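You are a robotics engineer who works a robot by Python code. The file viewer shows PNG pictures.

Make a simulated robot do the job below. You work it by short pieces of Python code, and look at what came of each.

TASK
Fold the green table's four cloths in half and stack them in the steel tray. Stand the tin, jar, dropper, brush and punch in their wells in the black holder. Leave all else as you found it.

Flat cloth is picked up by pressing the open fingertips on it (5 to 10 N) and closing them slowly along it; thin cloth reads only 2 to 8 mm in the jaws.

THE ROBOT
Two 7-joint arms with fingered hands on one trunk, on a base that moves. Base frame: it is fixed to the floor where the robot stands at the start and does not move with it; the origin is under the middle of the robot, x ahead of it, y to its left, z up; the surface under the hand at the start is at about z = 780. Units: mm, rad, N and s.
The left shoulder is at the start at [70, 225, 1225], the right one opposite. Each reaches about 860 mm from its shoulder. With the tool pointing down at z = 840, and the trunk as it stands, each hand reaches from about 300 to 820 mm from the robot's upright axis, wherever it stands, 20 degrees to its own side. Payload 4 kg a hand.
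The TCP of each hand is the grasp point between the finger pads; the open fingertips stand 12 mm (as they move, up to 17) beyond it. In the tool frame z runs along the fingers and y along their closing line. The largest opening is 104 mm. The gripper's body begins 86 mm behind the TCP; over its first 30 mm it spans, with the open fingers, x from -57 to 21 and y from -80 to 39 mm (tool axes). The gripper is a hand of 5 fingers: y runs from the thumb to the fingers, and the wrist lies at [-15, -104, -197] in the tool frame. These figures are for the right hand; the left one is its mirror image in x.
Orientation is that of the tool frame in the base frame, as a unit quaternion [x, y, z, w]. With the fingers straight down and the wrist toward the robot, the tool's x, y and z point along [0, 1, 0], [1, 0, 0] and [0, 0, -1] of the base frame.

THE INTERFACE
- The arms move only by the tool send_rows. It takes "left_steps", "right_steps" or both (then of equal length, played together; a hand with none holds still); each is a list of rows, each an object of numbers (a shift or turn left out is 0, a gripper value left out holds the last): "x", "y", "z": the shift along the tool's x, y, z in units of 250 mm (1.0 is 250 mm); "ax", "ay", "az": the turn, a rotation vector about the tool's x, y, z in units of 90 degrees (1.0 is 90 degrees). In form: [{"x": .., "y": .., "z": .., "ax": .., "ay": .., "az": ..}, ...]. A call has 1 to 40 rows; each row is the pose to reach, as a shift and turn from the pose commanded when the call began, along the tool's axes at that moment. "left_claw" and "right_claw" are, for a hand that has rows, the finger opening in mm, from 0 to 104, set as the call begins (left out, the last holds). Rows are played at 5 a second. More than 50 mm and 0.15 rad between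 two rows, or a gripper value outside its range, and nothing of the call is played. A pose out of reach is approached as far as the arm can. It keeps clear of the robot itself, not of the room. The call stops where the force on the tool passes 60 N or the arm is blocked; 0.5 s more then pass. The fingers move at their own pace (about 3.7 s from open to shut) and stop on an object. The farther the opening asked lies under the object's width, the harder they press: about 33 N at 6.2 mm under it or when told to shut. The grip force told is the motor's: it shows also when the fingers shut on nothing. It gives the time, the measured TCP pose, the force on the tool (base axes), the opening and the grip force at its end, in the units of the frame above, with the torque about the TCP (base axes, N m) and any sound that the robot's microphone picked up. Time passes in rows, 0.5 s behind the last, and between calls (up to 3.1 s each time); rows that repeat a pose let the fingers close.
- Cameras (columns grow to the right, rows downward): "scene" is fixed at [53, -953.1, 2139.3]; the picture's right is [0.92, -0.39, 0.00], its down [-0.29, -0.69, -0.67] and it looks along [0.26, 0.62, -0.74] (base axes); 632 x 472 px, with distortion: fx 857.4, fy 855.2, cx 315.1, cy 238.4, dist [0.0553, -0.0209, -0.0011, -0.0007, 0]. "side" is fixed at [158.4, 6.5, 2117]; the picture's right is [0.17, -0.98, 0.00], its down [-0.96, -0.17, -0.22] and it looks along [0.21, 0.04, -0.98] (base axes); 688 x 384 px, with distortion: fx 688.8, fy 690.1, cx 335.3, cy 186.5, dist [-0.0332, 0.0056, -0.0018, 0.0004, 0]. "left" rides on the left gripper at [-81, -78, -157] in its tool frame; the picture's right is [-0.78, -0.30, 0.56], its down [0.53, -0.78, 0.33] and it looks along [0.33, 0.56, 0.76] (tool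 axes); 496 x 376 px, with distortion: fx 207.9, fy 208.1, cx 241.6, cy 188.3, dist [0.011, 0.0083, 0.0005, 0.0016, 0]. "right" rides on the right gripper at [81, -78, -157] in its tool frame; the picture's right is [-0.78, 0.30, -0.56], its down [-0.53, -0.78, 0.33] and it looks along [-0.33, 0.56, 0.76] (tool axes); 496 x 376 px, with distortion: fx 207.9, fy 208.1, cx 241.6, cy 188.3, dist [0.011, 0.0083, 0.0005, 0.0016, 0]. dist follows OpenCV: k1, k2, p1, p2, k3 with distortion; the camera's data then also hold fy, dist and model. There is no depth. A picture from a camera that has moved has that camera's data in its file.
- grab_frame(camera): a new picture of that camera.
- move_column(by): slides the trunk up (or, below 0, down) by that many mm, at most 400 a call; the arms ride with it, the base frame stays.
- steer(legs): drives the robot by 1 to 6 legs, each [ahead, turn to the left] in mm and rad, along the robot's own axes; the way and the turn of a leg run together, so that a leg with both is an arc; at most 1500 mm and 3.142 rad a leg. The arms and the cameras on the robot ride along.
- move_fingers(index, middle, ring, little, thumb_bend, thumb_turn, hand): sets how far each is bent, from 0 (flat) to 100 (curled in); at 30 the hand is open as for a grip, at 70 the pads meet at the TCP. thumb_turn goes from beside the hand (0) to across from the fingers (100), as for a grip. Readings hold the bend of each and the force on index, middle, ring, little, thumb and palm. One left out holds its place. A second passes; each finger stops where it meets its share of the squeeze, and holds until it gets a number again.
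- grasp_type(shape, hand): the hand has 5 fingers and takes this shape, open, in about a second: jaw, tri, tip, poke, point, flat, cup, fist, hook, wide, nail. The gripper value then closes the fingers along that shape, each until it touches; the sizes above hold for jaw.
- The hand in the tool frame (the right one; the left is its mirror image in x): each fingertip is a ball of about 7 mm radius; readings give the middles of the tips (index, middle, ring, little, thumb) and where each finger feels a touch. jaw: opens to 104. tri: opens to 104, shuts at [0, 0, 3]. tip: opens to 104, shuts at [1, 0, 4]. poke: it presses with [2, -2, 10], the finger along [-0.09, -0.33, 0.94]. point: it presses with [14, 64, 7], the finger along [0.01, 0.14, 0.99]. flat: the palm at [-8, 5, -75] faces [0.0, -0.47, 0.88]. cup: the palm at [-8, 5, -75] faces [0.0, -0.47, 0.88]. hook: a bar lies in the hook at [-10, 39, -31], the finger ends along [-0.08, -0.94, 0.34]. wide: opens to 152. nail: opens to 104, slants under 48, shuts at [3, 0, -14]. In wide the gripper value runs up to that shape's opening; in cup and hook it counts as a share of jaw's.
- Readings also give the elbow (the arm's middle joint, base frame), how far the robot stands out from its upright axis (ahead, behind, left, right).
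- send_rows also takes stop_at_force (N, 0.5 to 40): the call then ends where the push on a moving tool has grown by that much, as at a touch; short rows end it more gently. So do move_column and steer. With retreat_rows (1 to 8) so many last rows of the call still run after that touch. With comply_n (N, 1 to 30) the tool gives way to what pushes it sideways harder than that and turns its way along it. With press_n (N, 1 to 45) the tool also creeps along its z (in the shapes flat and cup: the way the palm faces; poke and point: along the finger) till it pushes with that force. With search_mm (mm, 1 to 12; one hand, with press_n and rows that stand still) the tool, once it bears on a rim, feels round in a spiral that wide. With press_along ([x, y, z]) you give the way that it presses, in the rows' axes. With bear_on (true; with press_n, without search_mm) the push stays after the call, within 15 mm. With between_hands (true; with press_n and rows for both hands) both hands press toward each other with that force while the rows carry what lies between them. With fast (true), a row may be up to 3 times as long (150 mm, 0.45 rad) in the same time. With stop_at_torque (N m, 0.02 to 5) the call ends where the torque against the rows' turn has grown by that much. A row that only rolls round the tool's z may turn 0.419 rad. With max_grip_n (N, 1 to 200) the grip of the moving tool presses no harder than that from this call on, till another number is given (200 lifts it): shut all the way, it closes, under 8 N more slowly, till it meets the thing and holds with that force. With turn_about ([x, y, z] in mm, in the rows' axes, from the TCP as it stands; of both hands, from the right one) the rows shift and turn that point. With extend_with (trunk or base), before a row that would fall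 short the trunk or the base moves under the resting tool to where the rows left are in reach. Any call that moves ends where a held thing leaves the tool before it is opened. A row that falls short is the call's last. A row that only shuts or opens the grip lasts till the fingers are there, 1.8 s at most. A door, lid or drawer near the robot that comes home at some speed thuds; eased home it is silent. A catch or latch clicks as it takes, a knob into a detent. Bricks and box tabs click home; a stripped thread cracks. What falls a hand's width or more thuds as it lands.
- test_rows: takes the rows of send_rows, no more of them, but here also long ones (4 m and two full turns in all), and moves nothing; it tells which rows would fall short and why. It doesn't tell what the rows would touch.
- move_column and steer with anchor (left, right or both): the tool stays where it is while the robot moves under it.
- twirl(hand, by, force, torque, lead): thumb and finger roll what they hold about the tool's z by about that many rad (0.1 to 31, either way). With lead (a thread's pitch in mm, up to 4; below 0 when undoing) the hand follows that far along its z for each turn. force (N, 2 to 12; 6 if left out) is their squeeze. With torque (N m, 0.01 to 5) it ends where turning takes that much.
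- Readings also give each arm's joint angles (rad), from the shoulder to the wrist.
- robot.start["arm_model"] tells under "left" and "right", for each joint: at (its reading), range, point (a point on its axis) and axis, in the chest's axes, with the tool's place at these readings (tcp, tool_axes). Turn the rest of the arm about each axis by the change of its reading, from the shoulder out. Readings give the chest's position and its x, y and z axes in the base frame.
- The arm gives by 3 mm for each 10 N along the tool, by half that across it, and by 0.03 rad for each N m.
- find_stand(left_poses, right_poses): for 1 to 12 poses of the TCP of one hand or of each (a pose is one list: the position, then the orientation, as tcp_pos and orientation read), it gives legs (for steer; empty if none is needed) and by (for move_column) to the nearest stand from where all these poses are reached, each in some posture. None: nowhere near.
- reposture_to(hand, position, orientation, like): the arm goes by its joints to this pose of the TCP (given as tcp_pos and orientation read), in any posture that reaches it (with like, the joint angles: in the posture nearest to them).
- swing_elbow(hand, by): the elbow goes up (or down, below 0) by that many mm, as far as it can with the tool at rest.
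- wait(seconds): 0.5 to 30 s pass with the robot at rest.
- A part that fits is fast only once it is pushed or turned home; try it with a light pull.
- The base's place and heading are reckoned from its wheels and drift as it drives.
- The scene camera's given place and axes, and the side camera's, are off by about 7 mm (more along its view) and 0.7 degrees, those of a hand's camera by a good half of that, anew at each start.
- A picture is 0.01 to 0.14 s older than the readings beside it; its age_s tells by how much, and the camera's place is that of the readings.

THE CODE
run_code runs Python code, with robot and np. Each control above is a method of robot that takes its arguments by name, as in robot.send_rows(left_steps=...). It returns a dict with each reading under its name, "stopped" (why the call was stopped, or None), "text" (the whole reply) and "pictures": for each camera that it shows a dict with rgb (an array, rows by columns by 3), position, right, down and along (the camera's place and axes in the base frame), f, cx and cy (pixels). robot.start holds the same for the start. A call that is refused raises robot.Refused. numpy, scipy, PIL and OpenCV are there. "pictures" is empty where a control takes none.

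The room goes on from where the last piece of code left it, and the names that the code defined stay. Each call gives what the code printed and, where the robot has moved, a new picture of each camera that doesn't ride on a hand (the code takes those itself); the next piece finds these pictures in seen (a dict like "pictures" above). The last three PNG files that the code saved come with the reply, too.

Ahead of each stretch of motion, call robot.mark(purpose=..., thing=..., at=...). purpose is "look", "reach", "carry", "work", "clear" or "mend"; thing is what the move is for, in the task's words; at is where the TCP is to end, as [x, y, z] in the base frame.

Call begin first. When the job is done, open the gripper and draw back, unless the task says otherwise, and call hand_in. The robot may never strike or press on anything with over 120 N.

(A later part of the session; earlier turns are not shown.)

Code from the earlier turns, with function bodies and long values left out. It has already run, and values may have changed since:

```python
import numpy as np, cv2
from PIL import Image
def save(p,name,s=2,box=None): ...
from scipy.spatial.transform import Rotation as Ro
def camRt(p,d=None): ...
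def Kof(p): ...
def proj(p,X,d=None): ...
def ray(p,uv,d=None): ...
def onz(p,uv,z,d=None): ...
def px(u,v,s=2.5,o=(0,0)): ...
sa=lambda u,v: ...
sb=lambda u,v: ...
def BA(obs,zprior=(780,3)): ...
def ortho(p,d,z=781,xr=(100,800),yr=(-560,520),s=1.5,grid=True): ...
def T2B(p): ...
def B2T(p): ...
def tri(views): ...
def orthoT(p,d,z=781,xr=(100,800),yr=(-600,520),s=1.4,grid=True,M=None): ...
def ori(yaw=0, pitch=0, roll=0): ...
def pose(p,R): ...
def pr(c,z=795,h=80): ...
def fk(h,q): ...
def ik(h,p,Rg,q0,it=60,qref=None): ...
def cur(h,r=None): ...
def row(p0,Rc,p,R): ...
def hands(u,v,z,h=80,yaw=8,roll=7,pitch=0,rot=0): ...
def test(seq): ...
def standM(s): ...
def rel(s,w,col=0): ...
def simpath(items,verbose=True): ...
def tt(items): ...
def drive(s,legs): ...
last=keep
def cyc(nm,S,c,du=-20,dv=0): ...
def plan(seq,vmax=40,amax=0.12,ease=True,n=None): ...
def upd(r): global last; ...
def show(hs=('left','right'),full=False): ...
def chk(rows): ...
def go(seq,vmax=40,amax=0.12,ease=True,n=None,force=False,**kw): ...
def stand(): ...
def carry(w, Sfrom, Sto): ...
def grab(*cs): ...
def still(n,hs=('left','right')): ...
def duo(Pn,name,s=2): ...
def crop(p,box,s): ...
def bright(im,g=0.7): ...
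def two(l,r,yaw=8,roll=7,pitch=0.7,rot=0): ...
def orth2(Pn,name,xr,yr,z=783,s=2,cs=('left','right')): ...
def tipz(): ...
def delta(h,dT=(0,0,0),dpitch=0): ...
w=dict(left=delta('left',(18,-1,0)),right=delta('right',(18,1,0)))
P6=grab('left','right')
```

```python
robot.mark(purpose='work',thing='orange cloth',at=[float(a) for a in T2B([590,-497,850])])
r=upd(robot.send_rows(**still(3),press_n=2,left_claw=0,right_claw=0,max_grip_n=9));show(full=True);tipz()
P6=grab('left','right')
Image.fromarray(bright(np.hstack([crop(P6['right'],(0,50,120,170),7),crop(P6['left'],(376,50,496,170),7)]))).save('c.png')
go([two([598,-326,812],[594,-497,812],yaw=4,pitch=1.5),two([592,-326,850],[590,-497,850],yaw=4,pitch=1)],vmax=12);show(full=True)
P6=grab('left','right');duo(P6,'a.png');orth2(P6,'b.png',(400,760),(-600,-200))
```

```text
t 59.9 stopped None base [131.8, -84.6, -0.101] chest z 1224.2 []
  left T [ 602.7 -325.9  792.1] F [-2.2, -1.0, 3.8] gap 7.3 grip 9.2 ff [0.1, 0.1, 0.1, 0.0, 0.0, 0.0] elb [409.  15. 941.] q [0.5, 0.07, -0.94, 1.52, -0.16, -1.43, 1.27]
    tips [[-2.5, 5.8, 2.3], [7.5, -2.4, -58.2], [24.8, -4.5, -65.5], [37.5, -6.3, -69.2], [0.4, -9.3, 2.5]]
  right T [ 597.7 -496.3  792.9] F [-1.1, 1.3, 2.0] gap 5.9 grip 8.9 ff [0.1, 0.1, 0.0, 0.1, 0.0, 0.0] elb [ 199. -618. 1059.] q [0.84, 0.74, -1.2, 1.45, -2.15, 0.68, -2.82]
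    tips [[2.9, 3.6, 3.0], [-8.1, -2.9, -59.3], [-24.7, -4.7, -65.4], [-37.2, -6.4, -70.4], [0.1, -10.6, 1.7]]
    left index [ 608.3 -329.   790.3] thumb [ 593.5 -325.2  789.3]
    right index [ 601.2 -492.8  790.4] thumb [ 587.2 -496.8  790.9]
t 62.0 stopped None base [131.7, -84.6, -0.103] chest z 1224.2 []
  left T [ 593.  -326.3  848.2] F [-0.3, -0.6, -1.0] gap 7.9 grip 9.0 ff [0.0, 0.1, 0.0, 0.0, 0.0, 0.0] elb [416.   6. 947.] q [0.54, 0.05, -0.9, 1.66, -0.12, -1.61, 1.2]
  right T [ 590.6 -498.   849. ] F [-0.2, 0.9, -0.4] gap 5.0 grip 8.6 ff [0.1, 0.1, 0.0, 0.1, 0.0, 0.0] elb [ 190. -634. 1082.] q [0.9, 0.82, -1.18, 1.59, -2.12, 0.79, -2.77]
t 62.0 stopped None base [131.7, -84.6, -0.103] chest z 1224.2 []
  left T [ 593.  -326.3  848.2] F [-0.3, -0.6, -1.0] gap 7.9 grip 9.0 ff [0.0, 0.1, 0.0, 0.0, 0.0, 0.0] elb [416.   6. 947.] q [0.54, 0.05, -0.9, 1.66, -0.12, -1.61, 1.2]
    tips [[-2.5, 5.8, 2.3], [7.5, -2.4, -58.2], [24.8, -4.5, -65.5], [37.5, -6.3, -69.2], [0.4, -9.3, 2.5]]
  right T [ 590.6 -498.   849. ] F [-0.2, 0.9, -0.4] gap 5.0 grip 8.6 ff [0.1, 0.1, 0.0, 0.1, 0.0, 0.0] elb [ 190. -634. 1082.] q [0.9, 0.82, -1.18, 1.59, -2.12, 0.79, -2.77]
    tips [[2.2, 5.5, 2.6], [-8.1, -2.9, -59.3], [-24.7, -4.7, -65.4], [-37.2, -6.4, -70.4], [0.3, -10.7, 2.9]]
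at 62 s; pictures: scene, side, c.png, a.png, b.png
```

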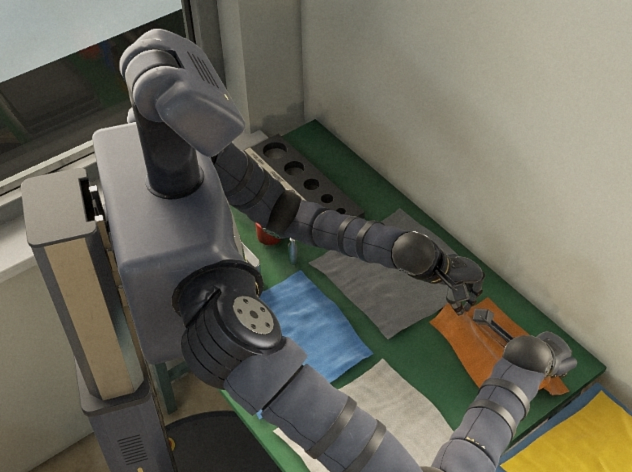

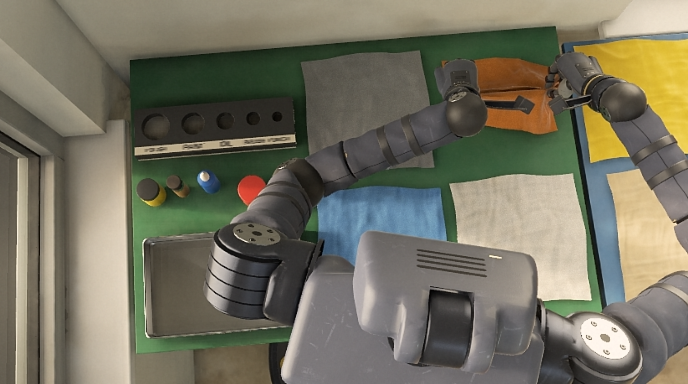

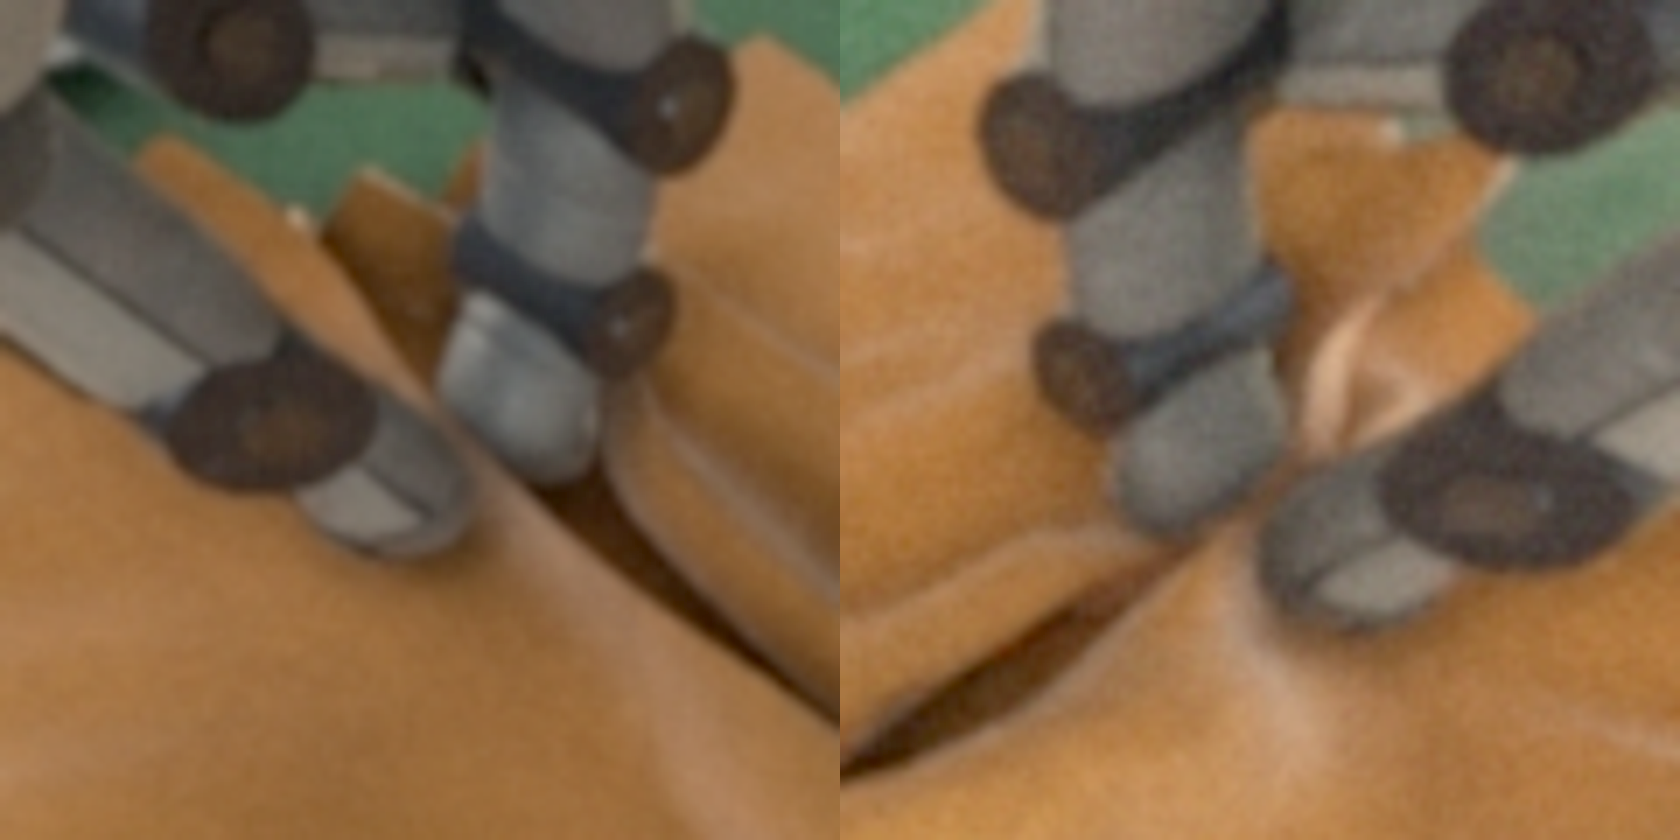

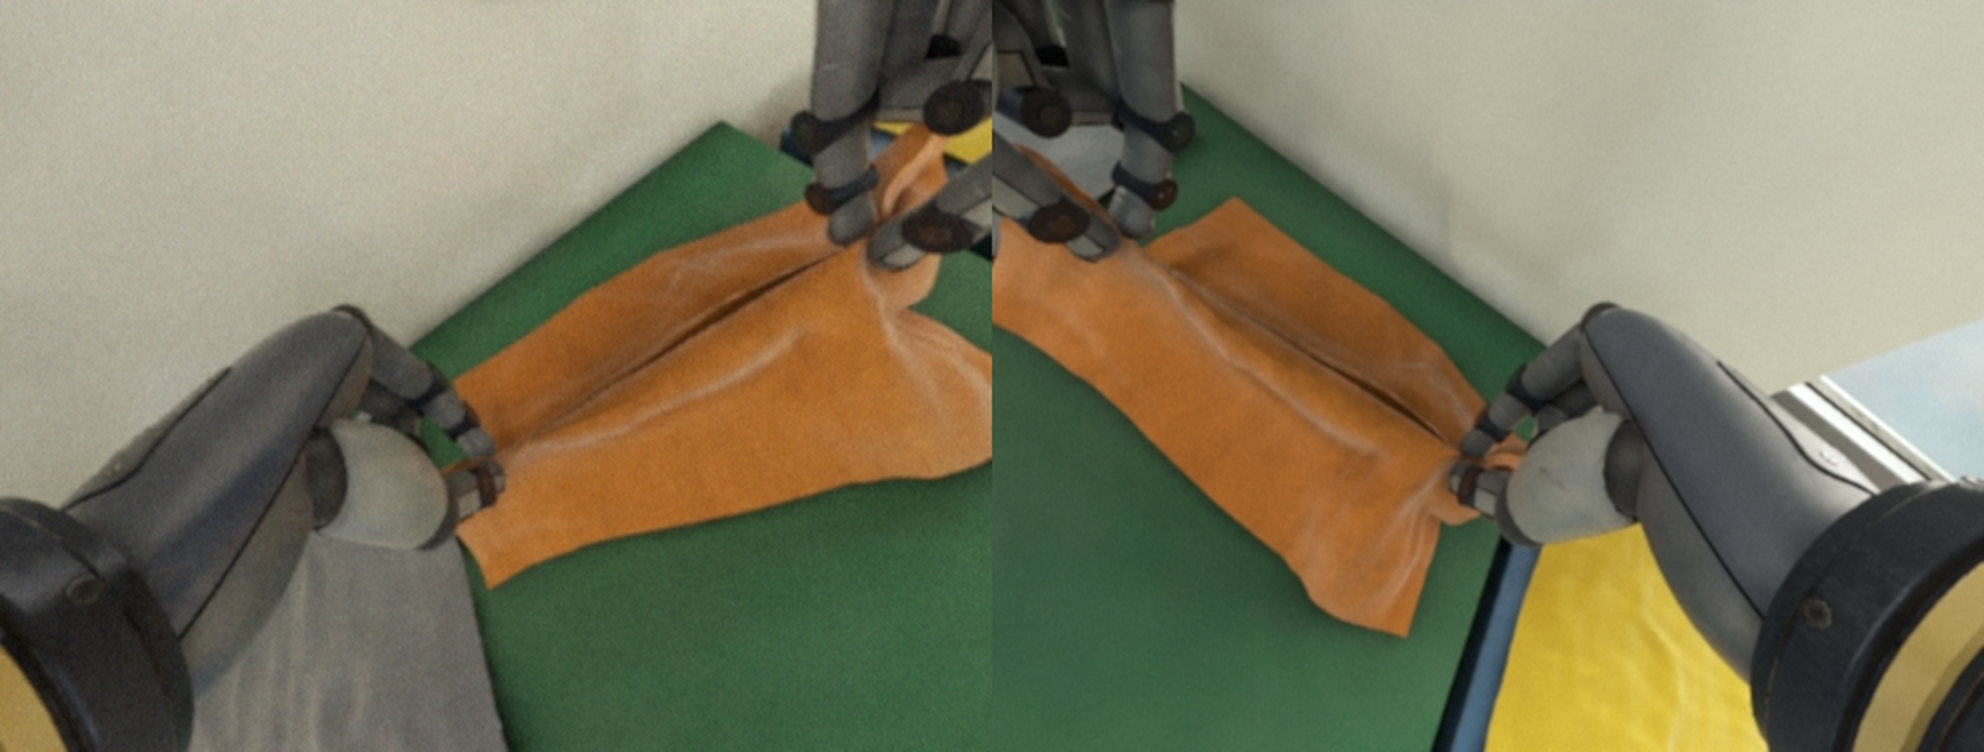

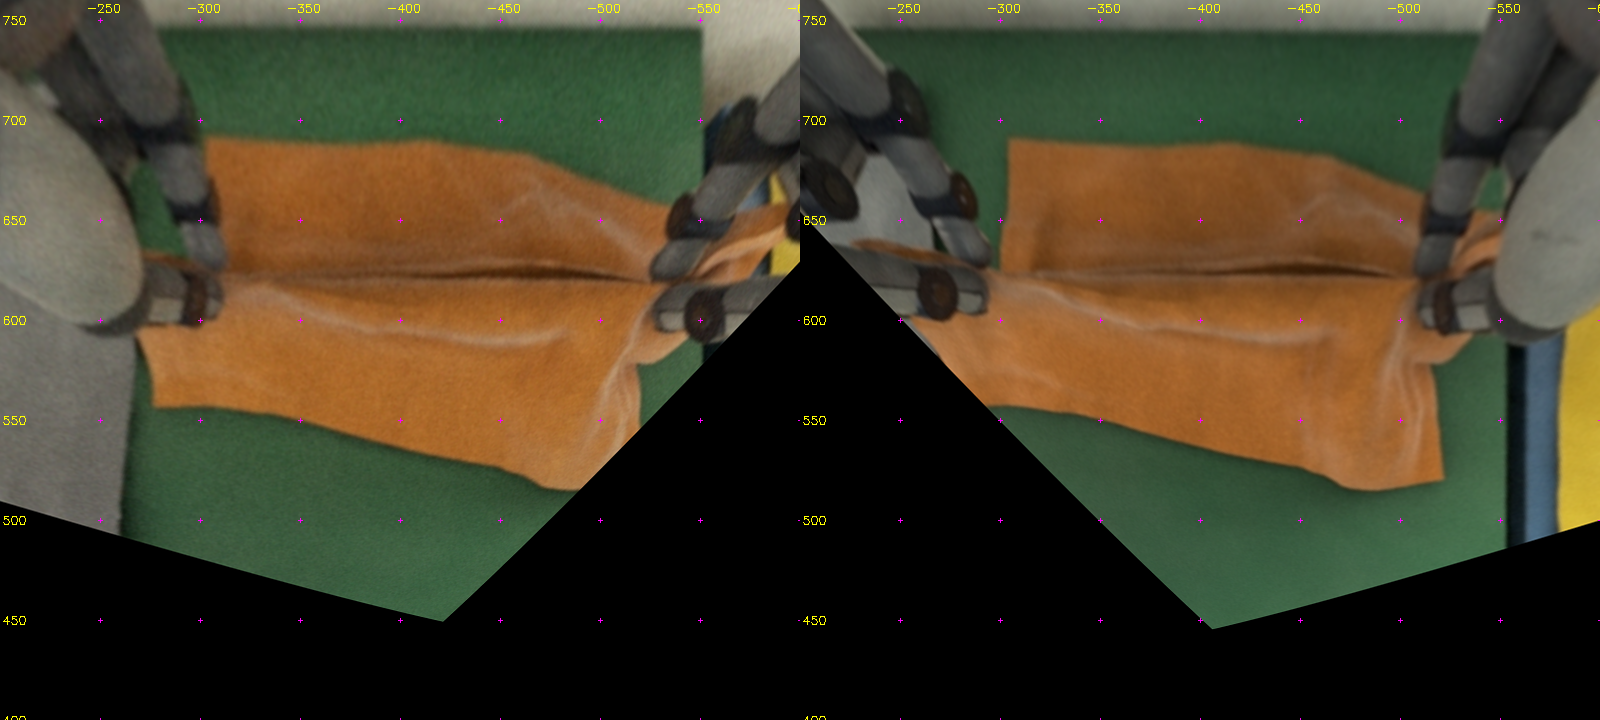

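```python
robot.mark(purpose='mend',thing='orange cloth',at=[float(a) for a in T2B([597,-499,797])])
go([two([603,-325,797],[597,-499,797],yaw=4,pitch=1)],vmax=14)
r=upd(robot.send_rows(**still(1),left_claw=20,right_claw=20));
go([two([601,-325,815],[595,-499,815],yaw=4,pitch=1),two([570,-325,826],[555,-499,826],yaw=4,pitch=1)],vmax=16)
P6=grab('left','right');duo(P6,'a.png');orth2(P6,'b.png',(400,760),(-600,-200))
```

```text
t 63.6 stopped None base [131.7, -84.6, -0.103] chest z 1224.6 []
  left T [ 602.7 -324.4  797.6] F [-0.6, -0.3, 2.9] gap 7.9 grip 8.8 ff [0.0, 0.0, 0.0, 0.1, 0.0, 0.0] elb [409.  15. 942.] q [0.51, 0.07, -0.93, 1.54, -0.14, -1.45, 1.25]
  right T [ 596.8 -499.   797.1] F [1.5, 2.3, 0.6] gap 5.0 grip 9.2 ff [0.0, 0.0, 0.1, 0.1, 0.0, 0.0] elb [ 199. -620. 1062.] q [0.85, 0.75, -1.21, 1.46, -2.14, 0.69, -2.82]
t 66.6 stopped None base [131.7, -84.6, -0.103] chest z 1224.6 []
  left T [ 570.4 -324.4  825.9] F [0.6, -0.7, 0.2] gap 20.1 grip 0.0 ff [0.1, 0.1, 0.0, 0.0, 0.0, 0.1] elb [401.  15. 937.] q [0.48, 0.06, -0.94, 1.68, -0.17, -1.58, 1.24]
  right T [ 554.9 -498.9  826.9] F [0.3, 2.2, -0.6] gap 18.8 grip 0.0 ff [0.0, 0.0, 0.0, 0.1, 0.0, 0.0] elb [ 162. -642. 1080.] q [0.83, 0.89, -1.19, 1.68, -2.18, 0.74, -2.72]
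at 67 s; pictures: scene, side, a.png, b.png
```

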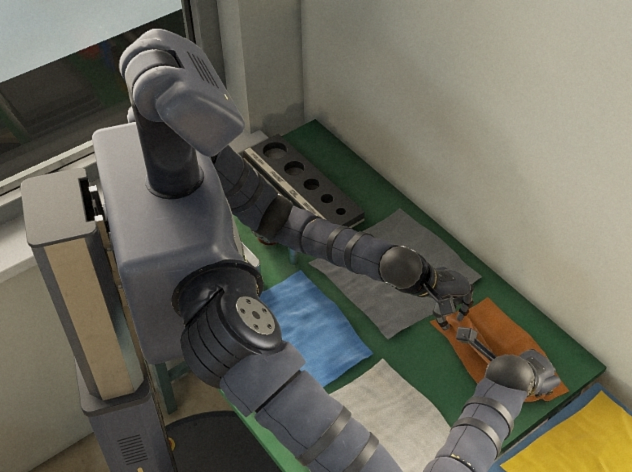

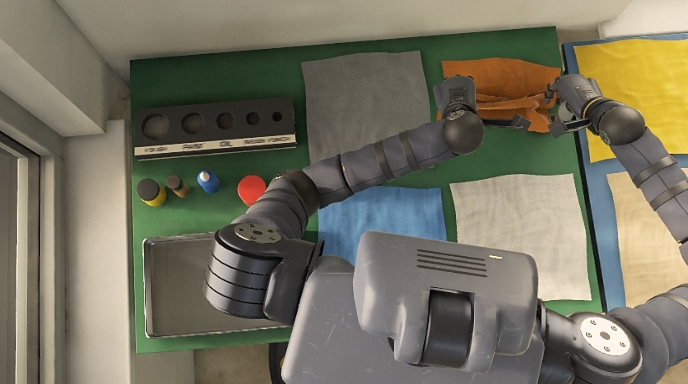

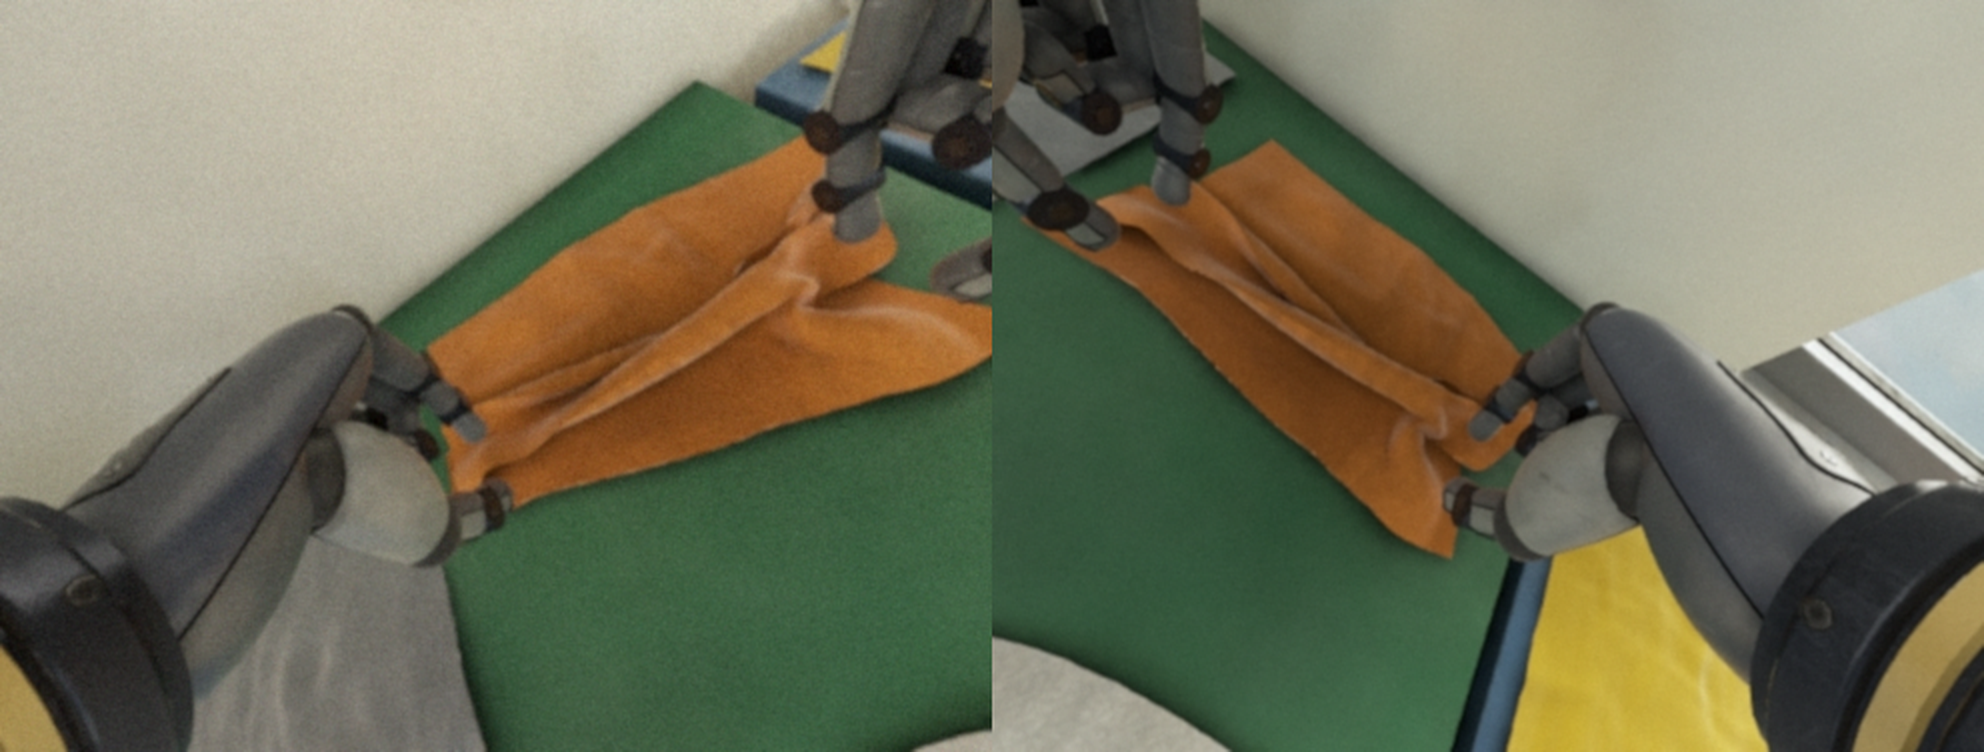

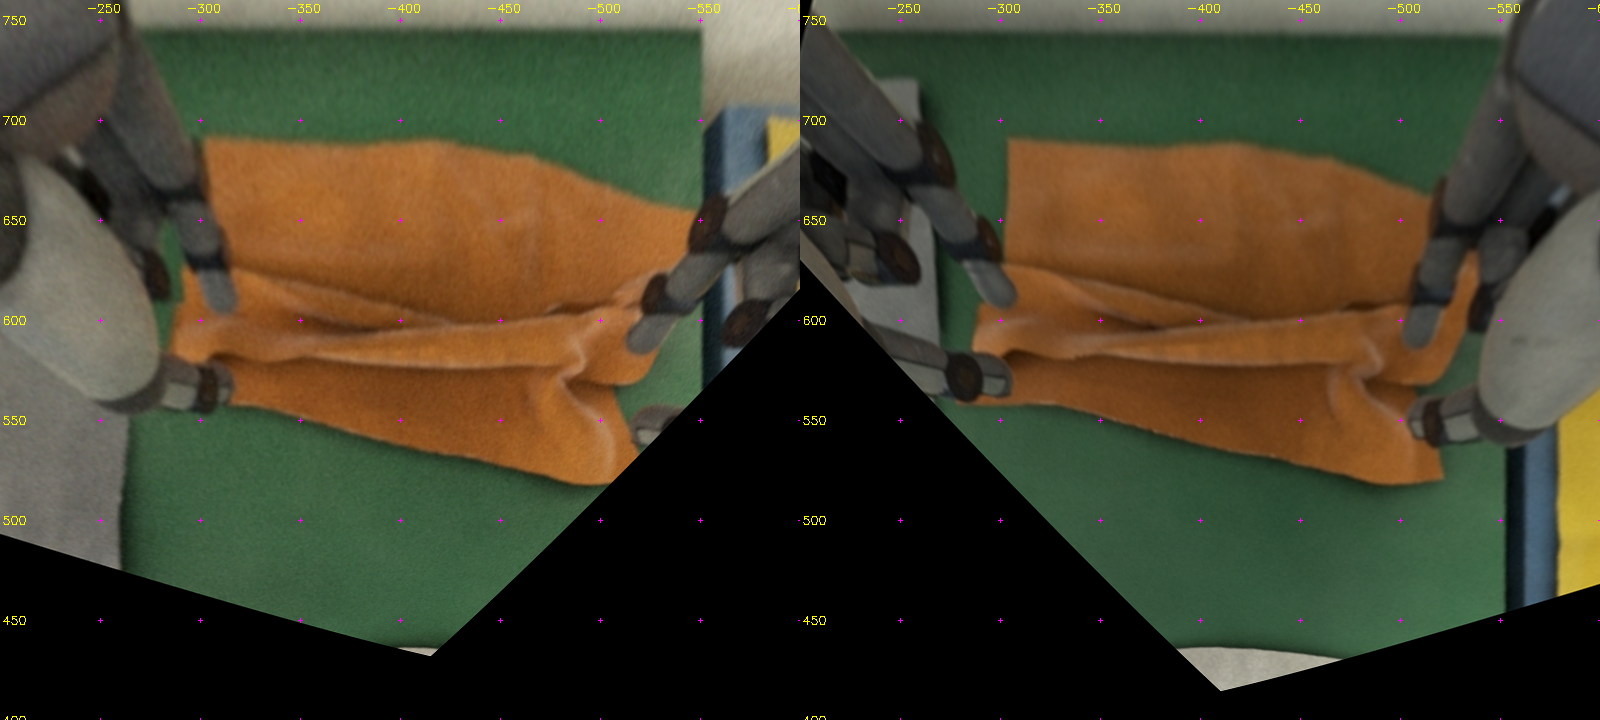

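```python
robot.mark(purpose='mend',thing='orange cloth',at=[float(a) for a in T2B([638,-512,793])])
go([two([645,-338,826],[625,-510,826],yaw=3,pitch=-1),two([659.5,-340,812],[637.5,-512,812],yaw=3,pitch=-2),two([659.5,-340,797],[637.5,-512,797],yaw=3,pitch=-2)],vmax=20,left_claw=26,right_claw=16)
r=upd(robot.send_rows(**still(7),press_n=5));show(full=True);tipz()
P6=grab('left','right');orth2(P6,'c.png',(400,760),(-600,-200))
w=dict(left=delta('left',(7,0,0)),right=delta('right',(13,0,0)))
go([w],n=5,ease=False,press_n=5,left_claw=40,right_claw=42);tipz()
P6=grab('left','right');duo(P6,'a.png');orth2(P6,'b.png',(400,760),(-600,-200))
```

```text
t 68.8 stopped None base [131.7, -84.6, -0.103] chest z 1224.0 []
  left T [ 659.2 -340.8  796.3] F [0.0, -0.3, 0.4] gap 25.1 grip 0.0 ff [0.0, 0.0, 0.1, 0.0, 0.1, 0.1] elb [434. -15. 964.] q [0.62, 0.0, -0.84, 1.3, -0.04, -1.35, 1.17]
  right T [ 637.7 -512.4  795.8] F [-0.6, 0.9, 0.7] gap 12.5 grip 0.1 ff [0.1, 0.0, 0.0, 0.0, 0.1, 0.0] elb [ 243. -599. 1065.] q [0.94, 0.62, -1.22, 1.22, -2.01, 0.75, -2.96]
t 70.5 stopped None base [131.7, -84.6, -0.103] chest z 1224.1 []
  left T [ 659.3 -341.1  793.2] F [-1.0, 1.1, 6.1] gap 25.4 grip 0.1 ff [0.0, 0.0, 0.0, 0.1, 0.1, 0.0] elb [433. -16. 964.] q [0.62, 0.0, -0.84, 1.28, -0.04, -1.34, 1.17]
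    tips [[0.3, 20.2, 3.4], [8.9, -4.6, -46.6], [25.0, -7.0, -55.0], [37.3, -8.3, -61.7], [-0.5, -20.4, 3.7]]
  right T [ 637.  -511.9  793.2] F [-0.1, -0.7, 4.5] gap 16.5 grip 0.1 ff [0.0, 0.1, 0.0, 0.0, 0.0, 0.0] elb [ 243. -599. 1064.] q [0.94, 0.62, -1.22, 1.22, -2.02, 0.74, -2.96]
    tips [[0.4, 15.0, 3.1], [-9.1, -4.2, -47.0], [-24.8, -7.0, -55.2], [-37.6, -7.9, -62.0], [0.2, -15.7, 3.0]]
    left index [ 679.4 -342.3  789.1] thumb [ 638.8 -341.   790.3]
    right index [ 651.9 -510.3  789.7] thumb [ 621.2 -512.2  790.7]
t 72.0 stopped None base [131.9, -84.6, -0.101] chest z 1224.0 []
  left T [ 666.5 -340.8  792.6] F [-2.7, 0.0, 4.5] gap 34.6 grip 0.0 ff [0.0, 0.0, 0.0, 0.0, 0.1, 0.0] elb [435. -18. 966.] q [0.64, 0.0, -0.83, 1.26, -0.04, -1.33, 1.16]
  right T [ 651.7 -511.3  793.5] F [0.1, 0.4, 4.9] gap 37.0 grip 0.1 ff [0.1, 0.0, 0.0, 0.1, 0.1, 0.1] elb [ 256. -590. 1064.] q [0.96, 0.57, -1.22, 1.15, -2.0, 0.73, -3.0]
    left index [ 688.7 -342.2  788.4] thumb [ 640.9 -339.3  790.6]
    right index [ 677.5 -509.5  788.8] thumb [ 630.8 -512.9  792.1]
at 72 s; pictures: scene, side, c.png, a.png, b.png
```

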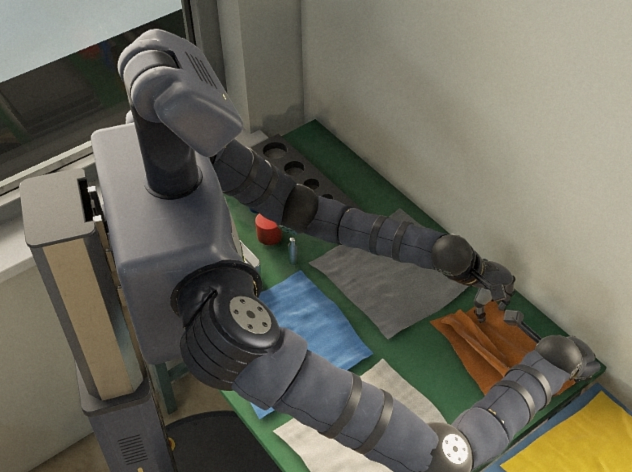

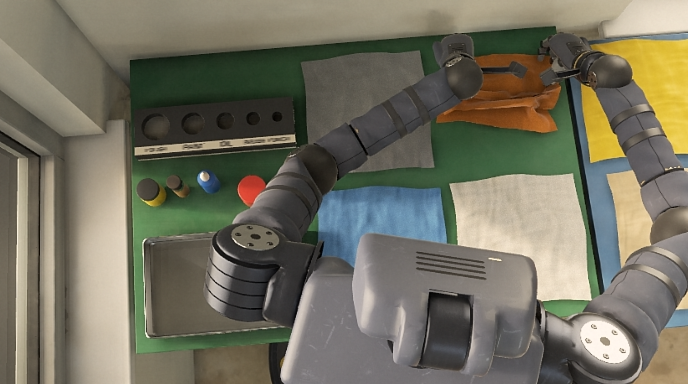

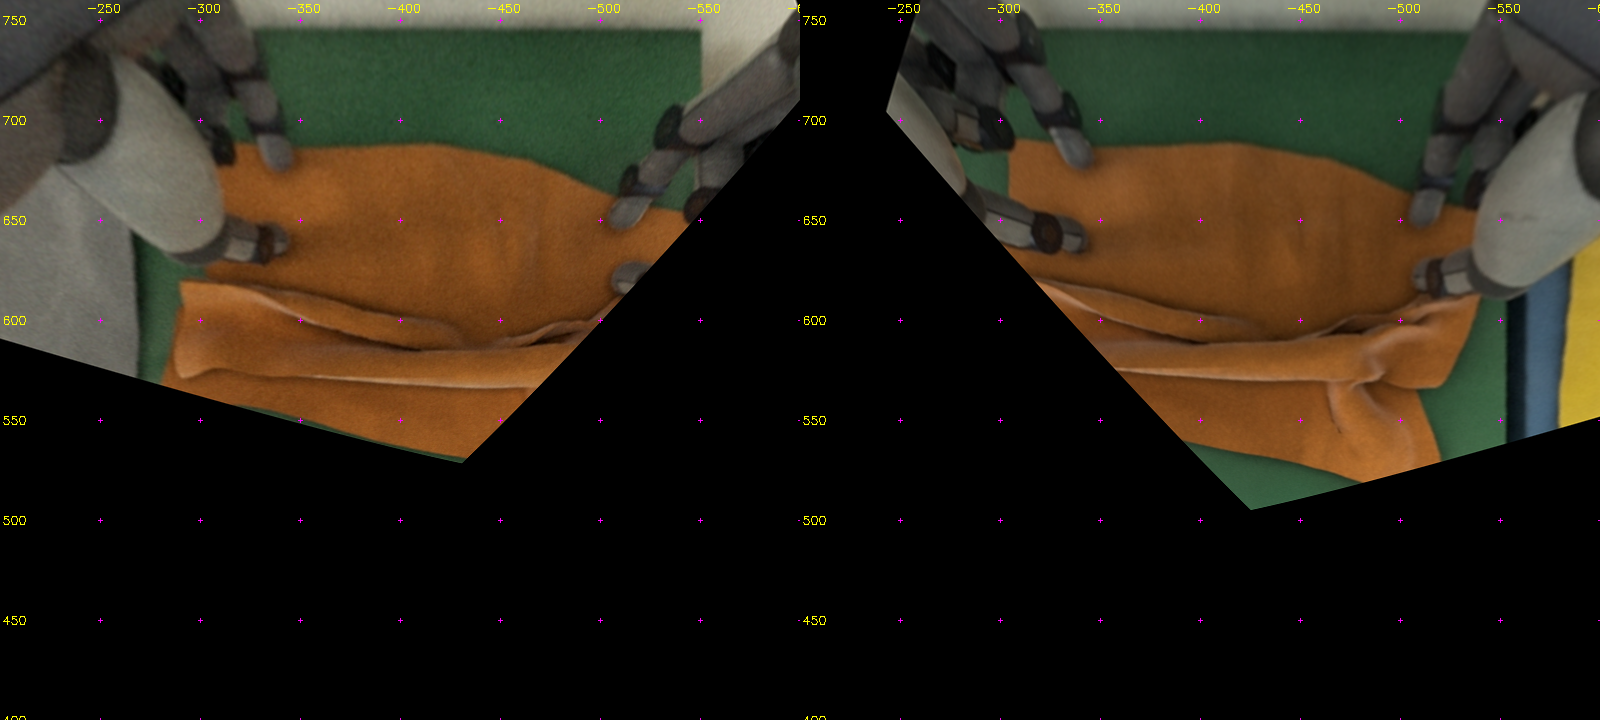

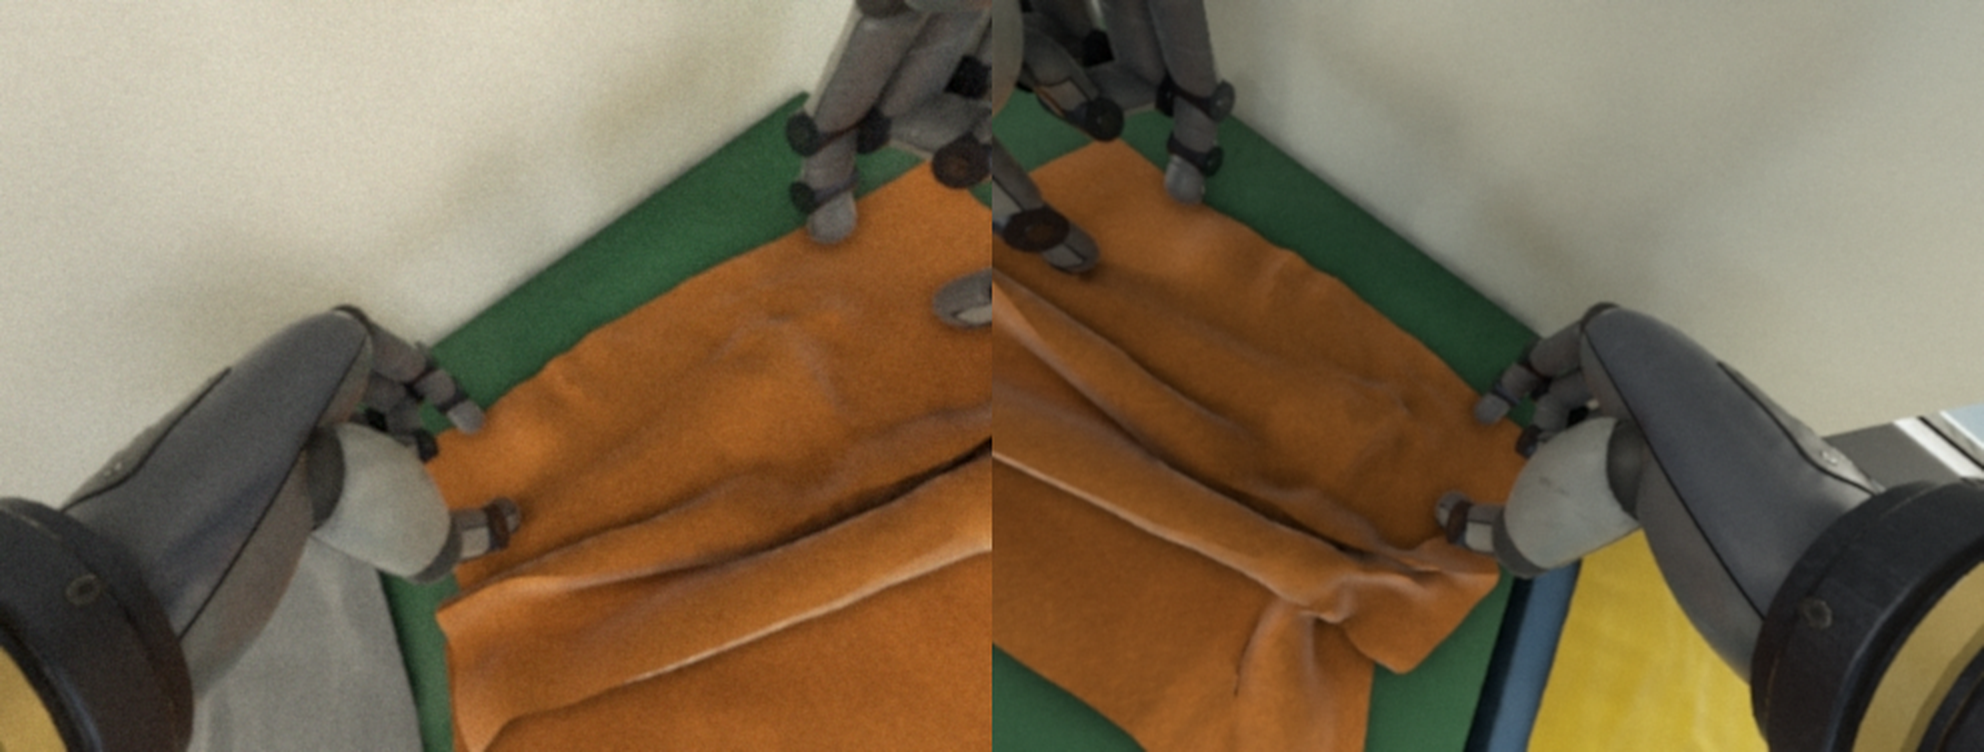

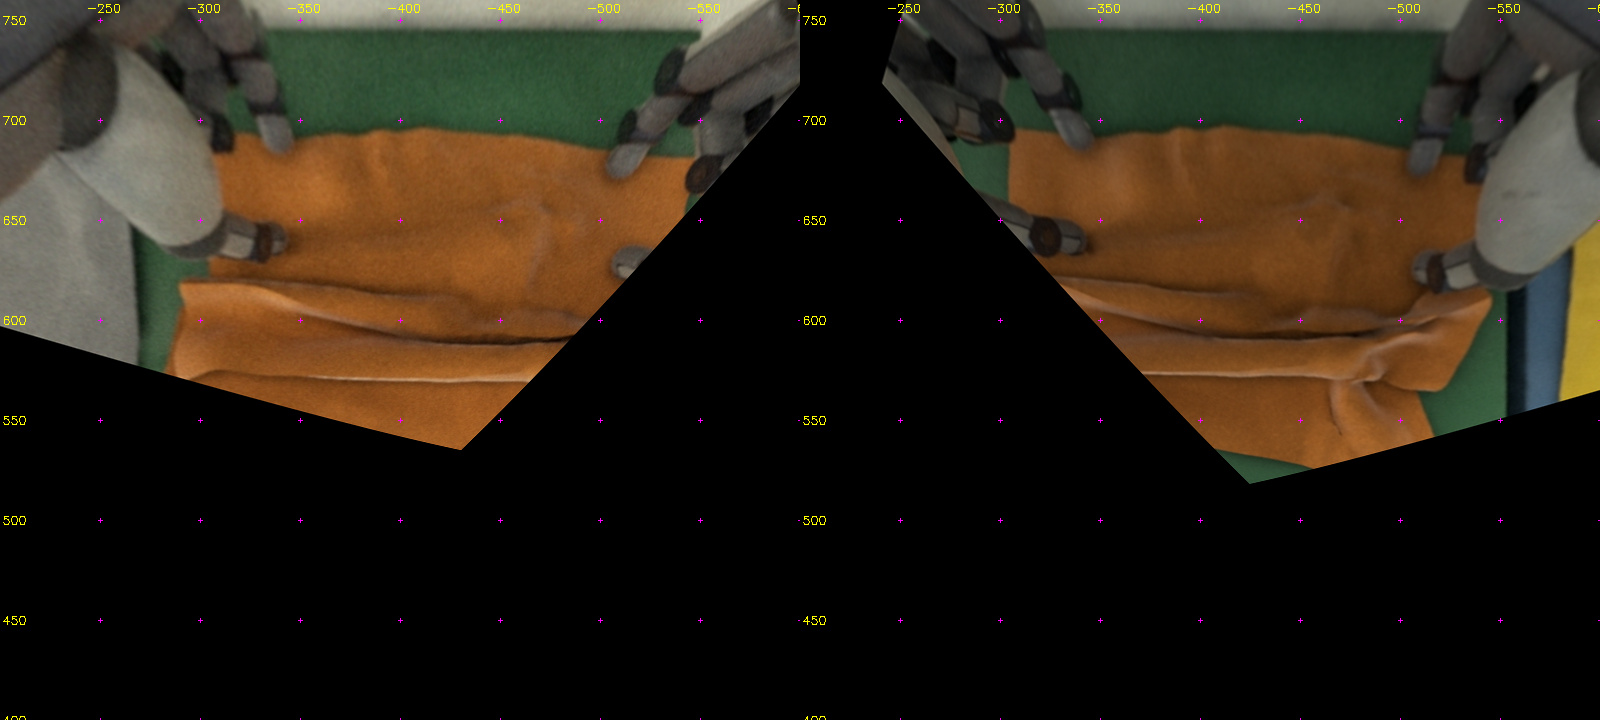

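```python
robot.mark(purpose='work',thing='orange cloth',at=[float(a) for a in T2B([636,-512,793])])
w=dict(left=delta('left',(-17,0,0),1.0),right=delta('right',(-17,-1,0),1.5))
go([w],n=7,ease=False,press_n=6,left_claw=12,right_claw=12,max_grip_n=7);show(full=True);tipz()
P6=grab('left','right');duo(P6,'a.png')
Image.fromarray(bright(np.hstack([crop(P6['right'],(0,50,150,200),6),crop(P6['left'],(346,50,496,200),6)]))).save('c.png')
```

```text
t 74.0 stopped stopped in row 7 (right hand): the held thing left the tool; the commanded pose is now the measured one base [131.6, -84.6, -0.103] chest z 1224.0 []
  left T [ 654.6 -341.1  790.7] F [-2.7, -0.7, 2.7] gap 11.9 grip 7.1 ff [0.1, 0.0, 0.1, 0.0, 0.0, 0.0] elb [429. -15. 960.] q [0.61, 0.0, -0.84, 1.3, -0.07, -1.34, 1.18]
  right T [ 638.8 -511.6  791.6] F [0.7, 1.3, 0.6] gap 14.9 grip 7.1 ff [0.1, 0.1, 0.0, 0.1, 0.1, 0.0] elb [ 241. -598. 1062.] q [0.93, 0.62, -1.22, 1.22, -2.03, 0.72, -2.96]
t 74.0 stopped stopped in row 7 (right hand): the held thing left the tool; the commanded pose is now the measured one base [131.6, -84.6, -0.103] chest z 1224.0 []
  left T [ 654.6 -341.1  790.7] F [-2.7, -0.7, 2.7] gap 11.9 grip 7.1 ff [0.1, 0.0, 0.1, 0.0, 0.0, 0.0] elb [429. -15. 960.] q [0.61, 0.0, -0.84, 1.3, -0.07, -1.34, 1.18]
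    tips [[-2.0, 6.7, 2.2], [8.0, -3.1, -57.3], [24.5, -7.7, -63.9], [36.8, -6.2, -69.3], [-0.7, -9.9, 1.1]]
  right T [ 638.8 -511.6  791.6] F [0.7, 1.3, 0.6] gap 14.9 grip 7.1 ff [0.1, 0.1, 0.0, 0.1, 0.1, 0.0] elb [ 241. -598. 1062.] q [0.93, 0.62, -1.22, 1.22, -2.03, 0.72, -2.96]
    tips [[1.0, 9.3, 2.0], [-9.4, -4.7, -49.8], [-25.3, -7.4, -58.1], [-35.5, -7.3, -64.7], [0.3, -8.5, 0.8]]
    left index [ 661.1 -343.7  788.6] thumb [ 644.6 -341.4  790. ]
    right index [ 648.  -509.9  789.6] thumb [ 630.2 -511.7  791. ]
at 74 s; pictures: scene, side, a.png, c.png
```

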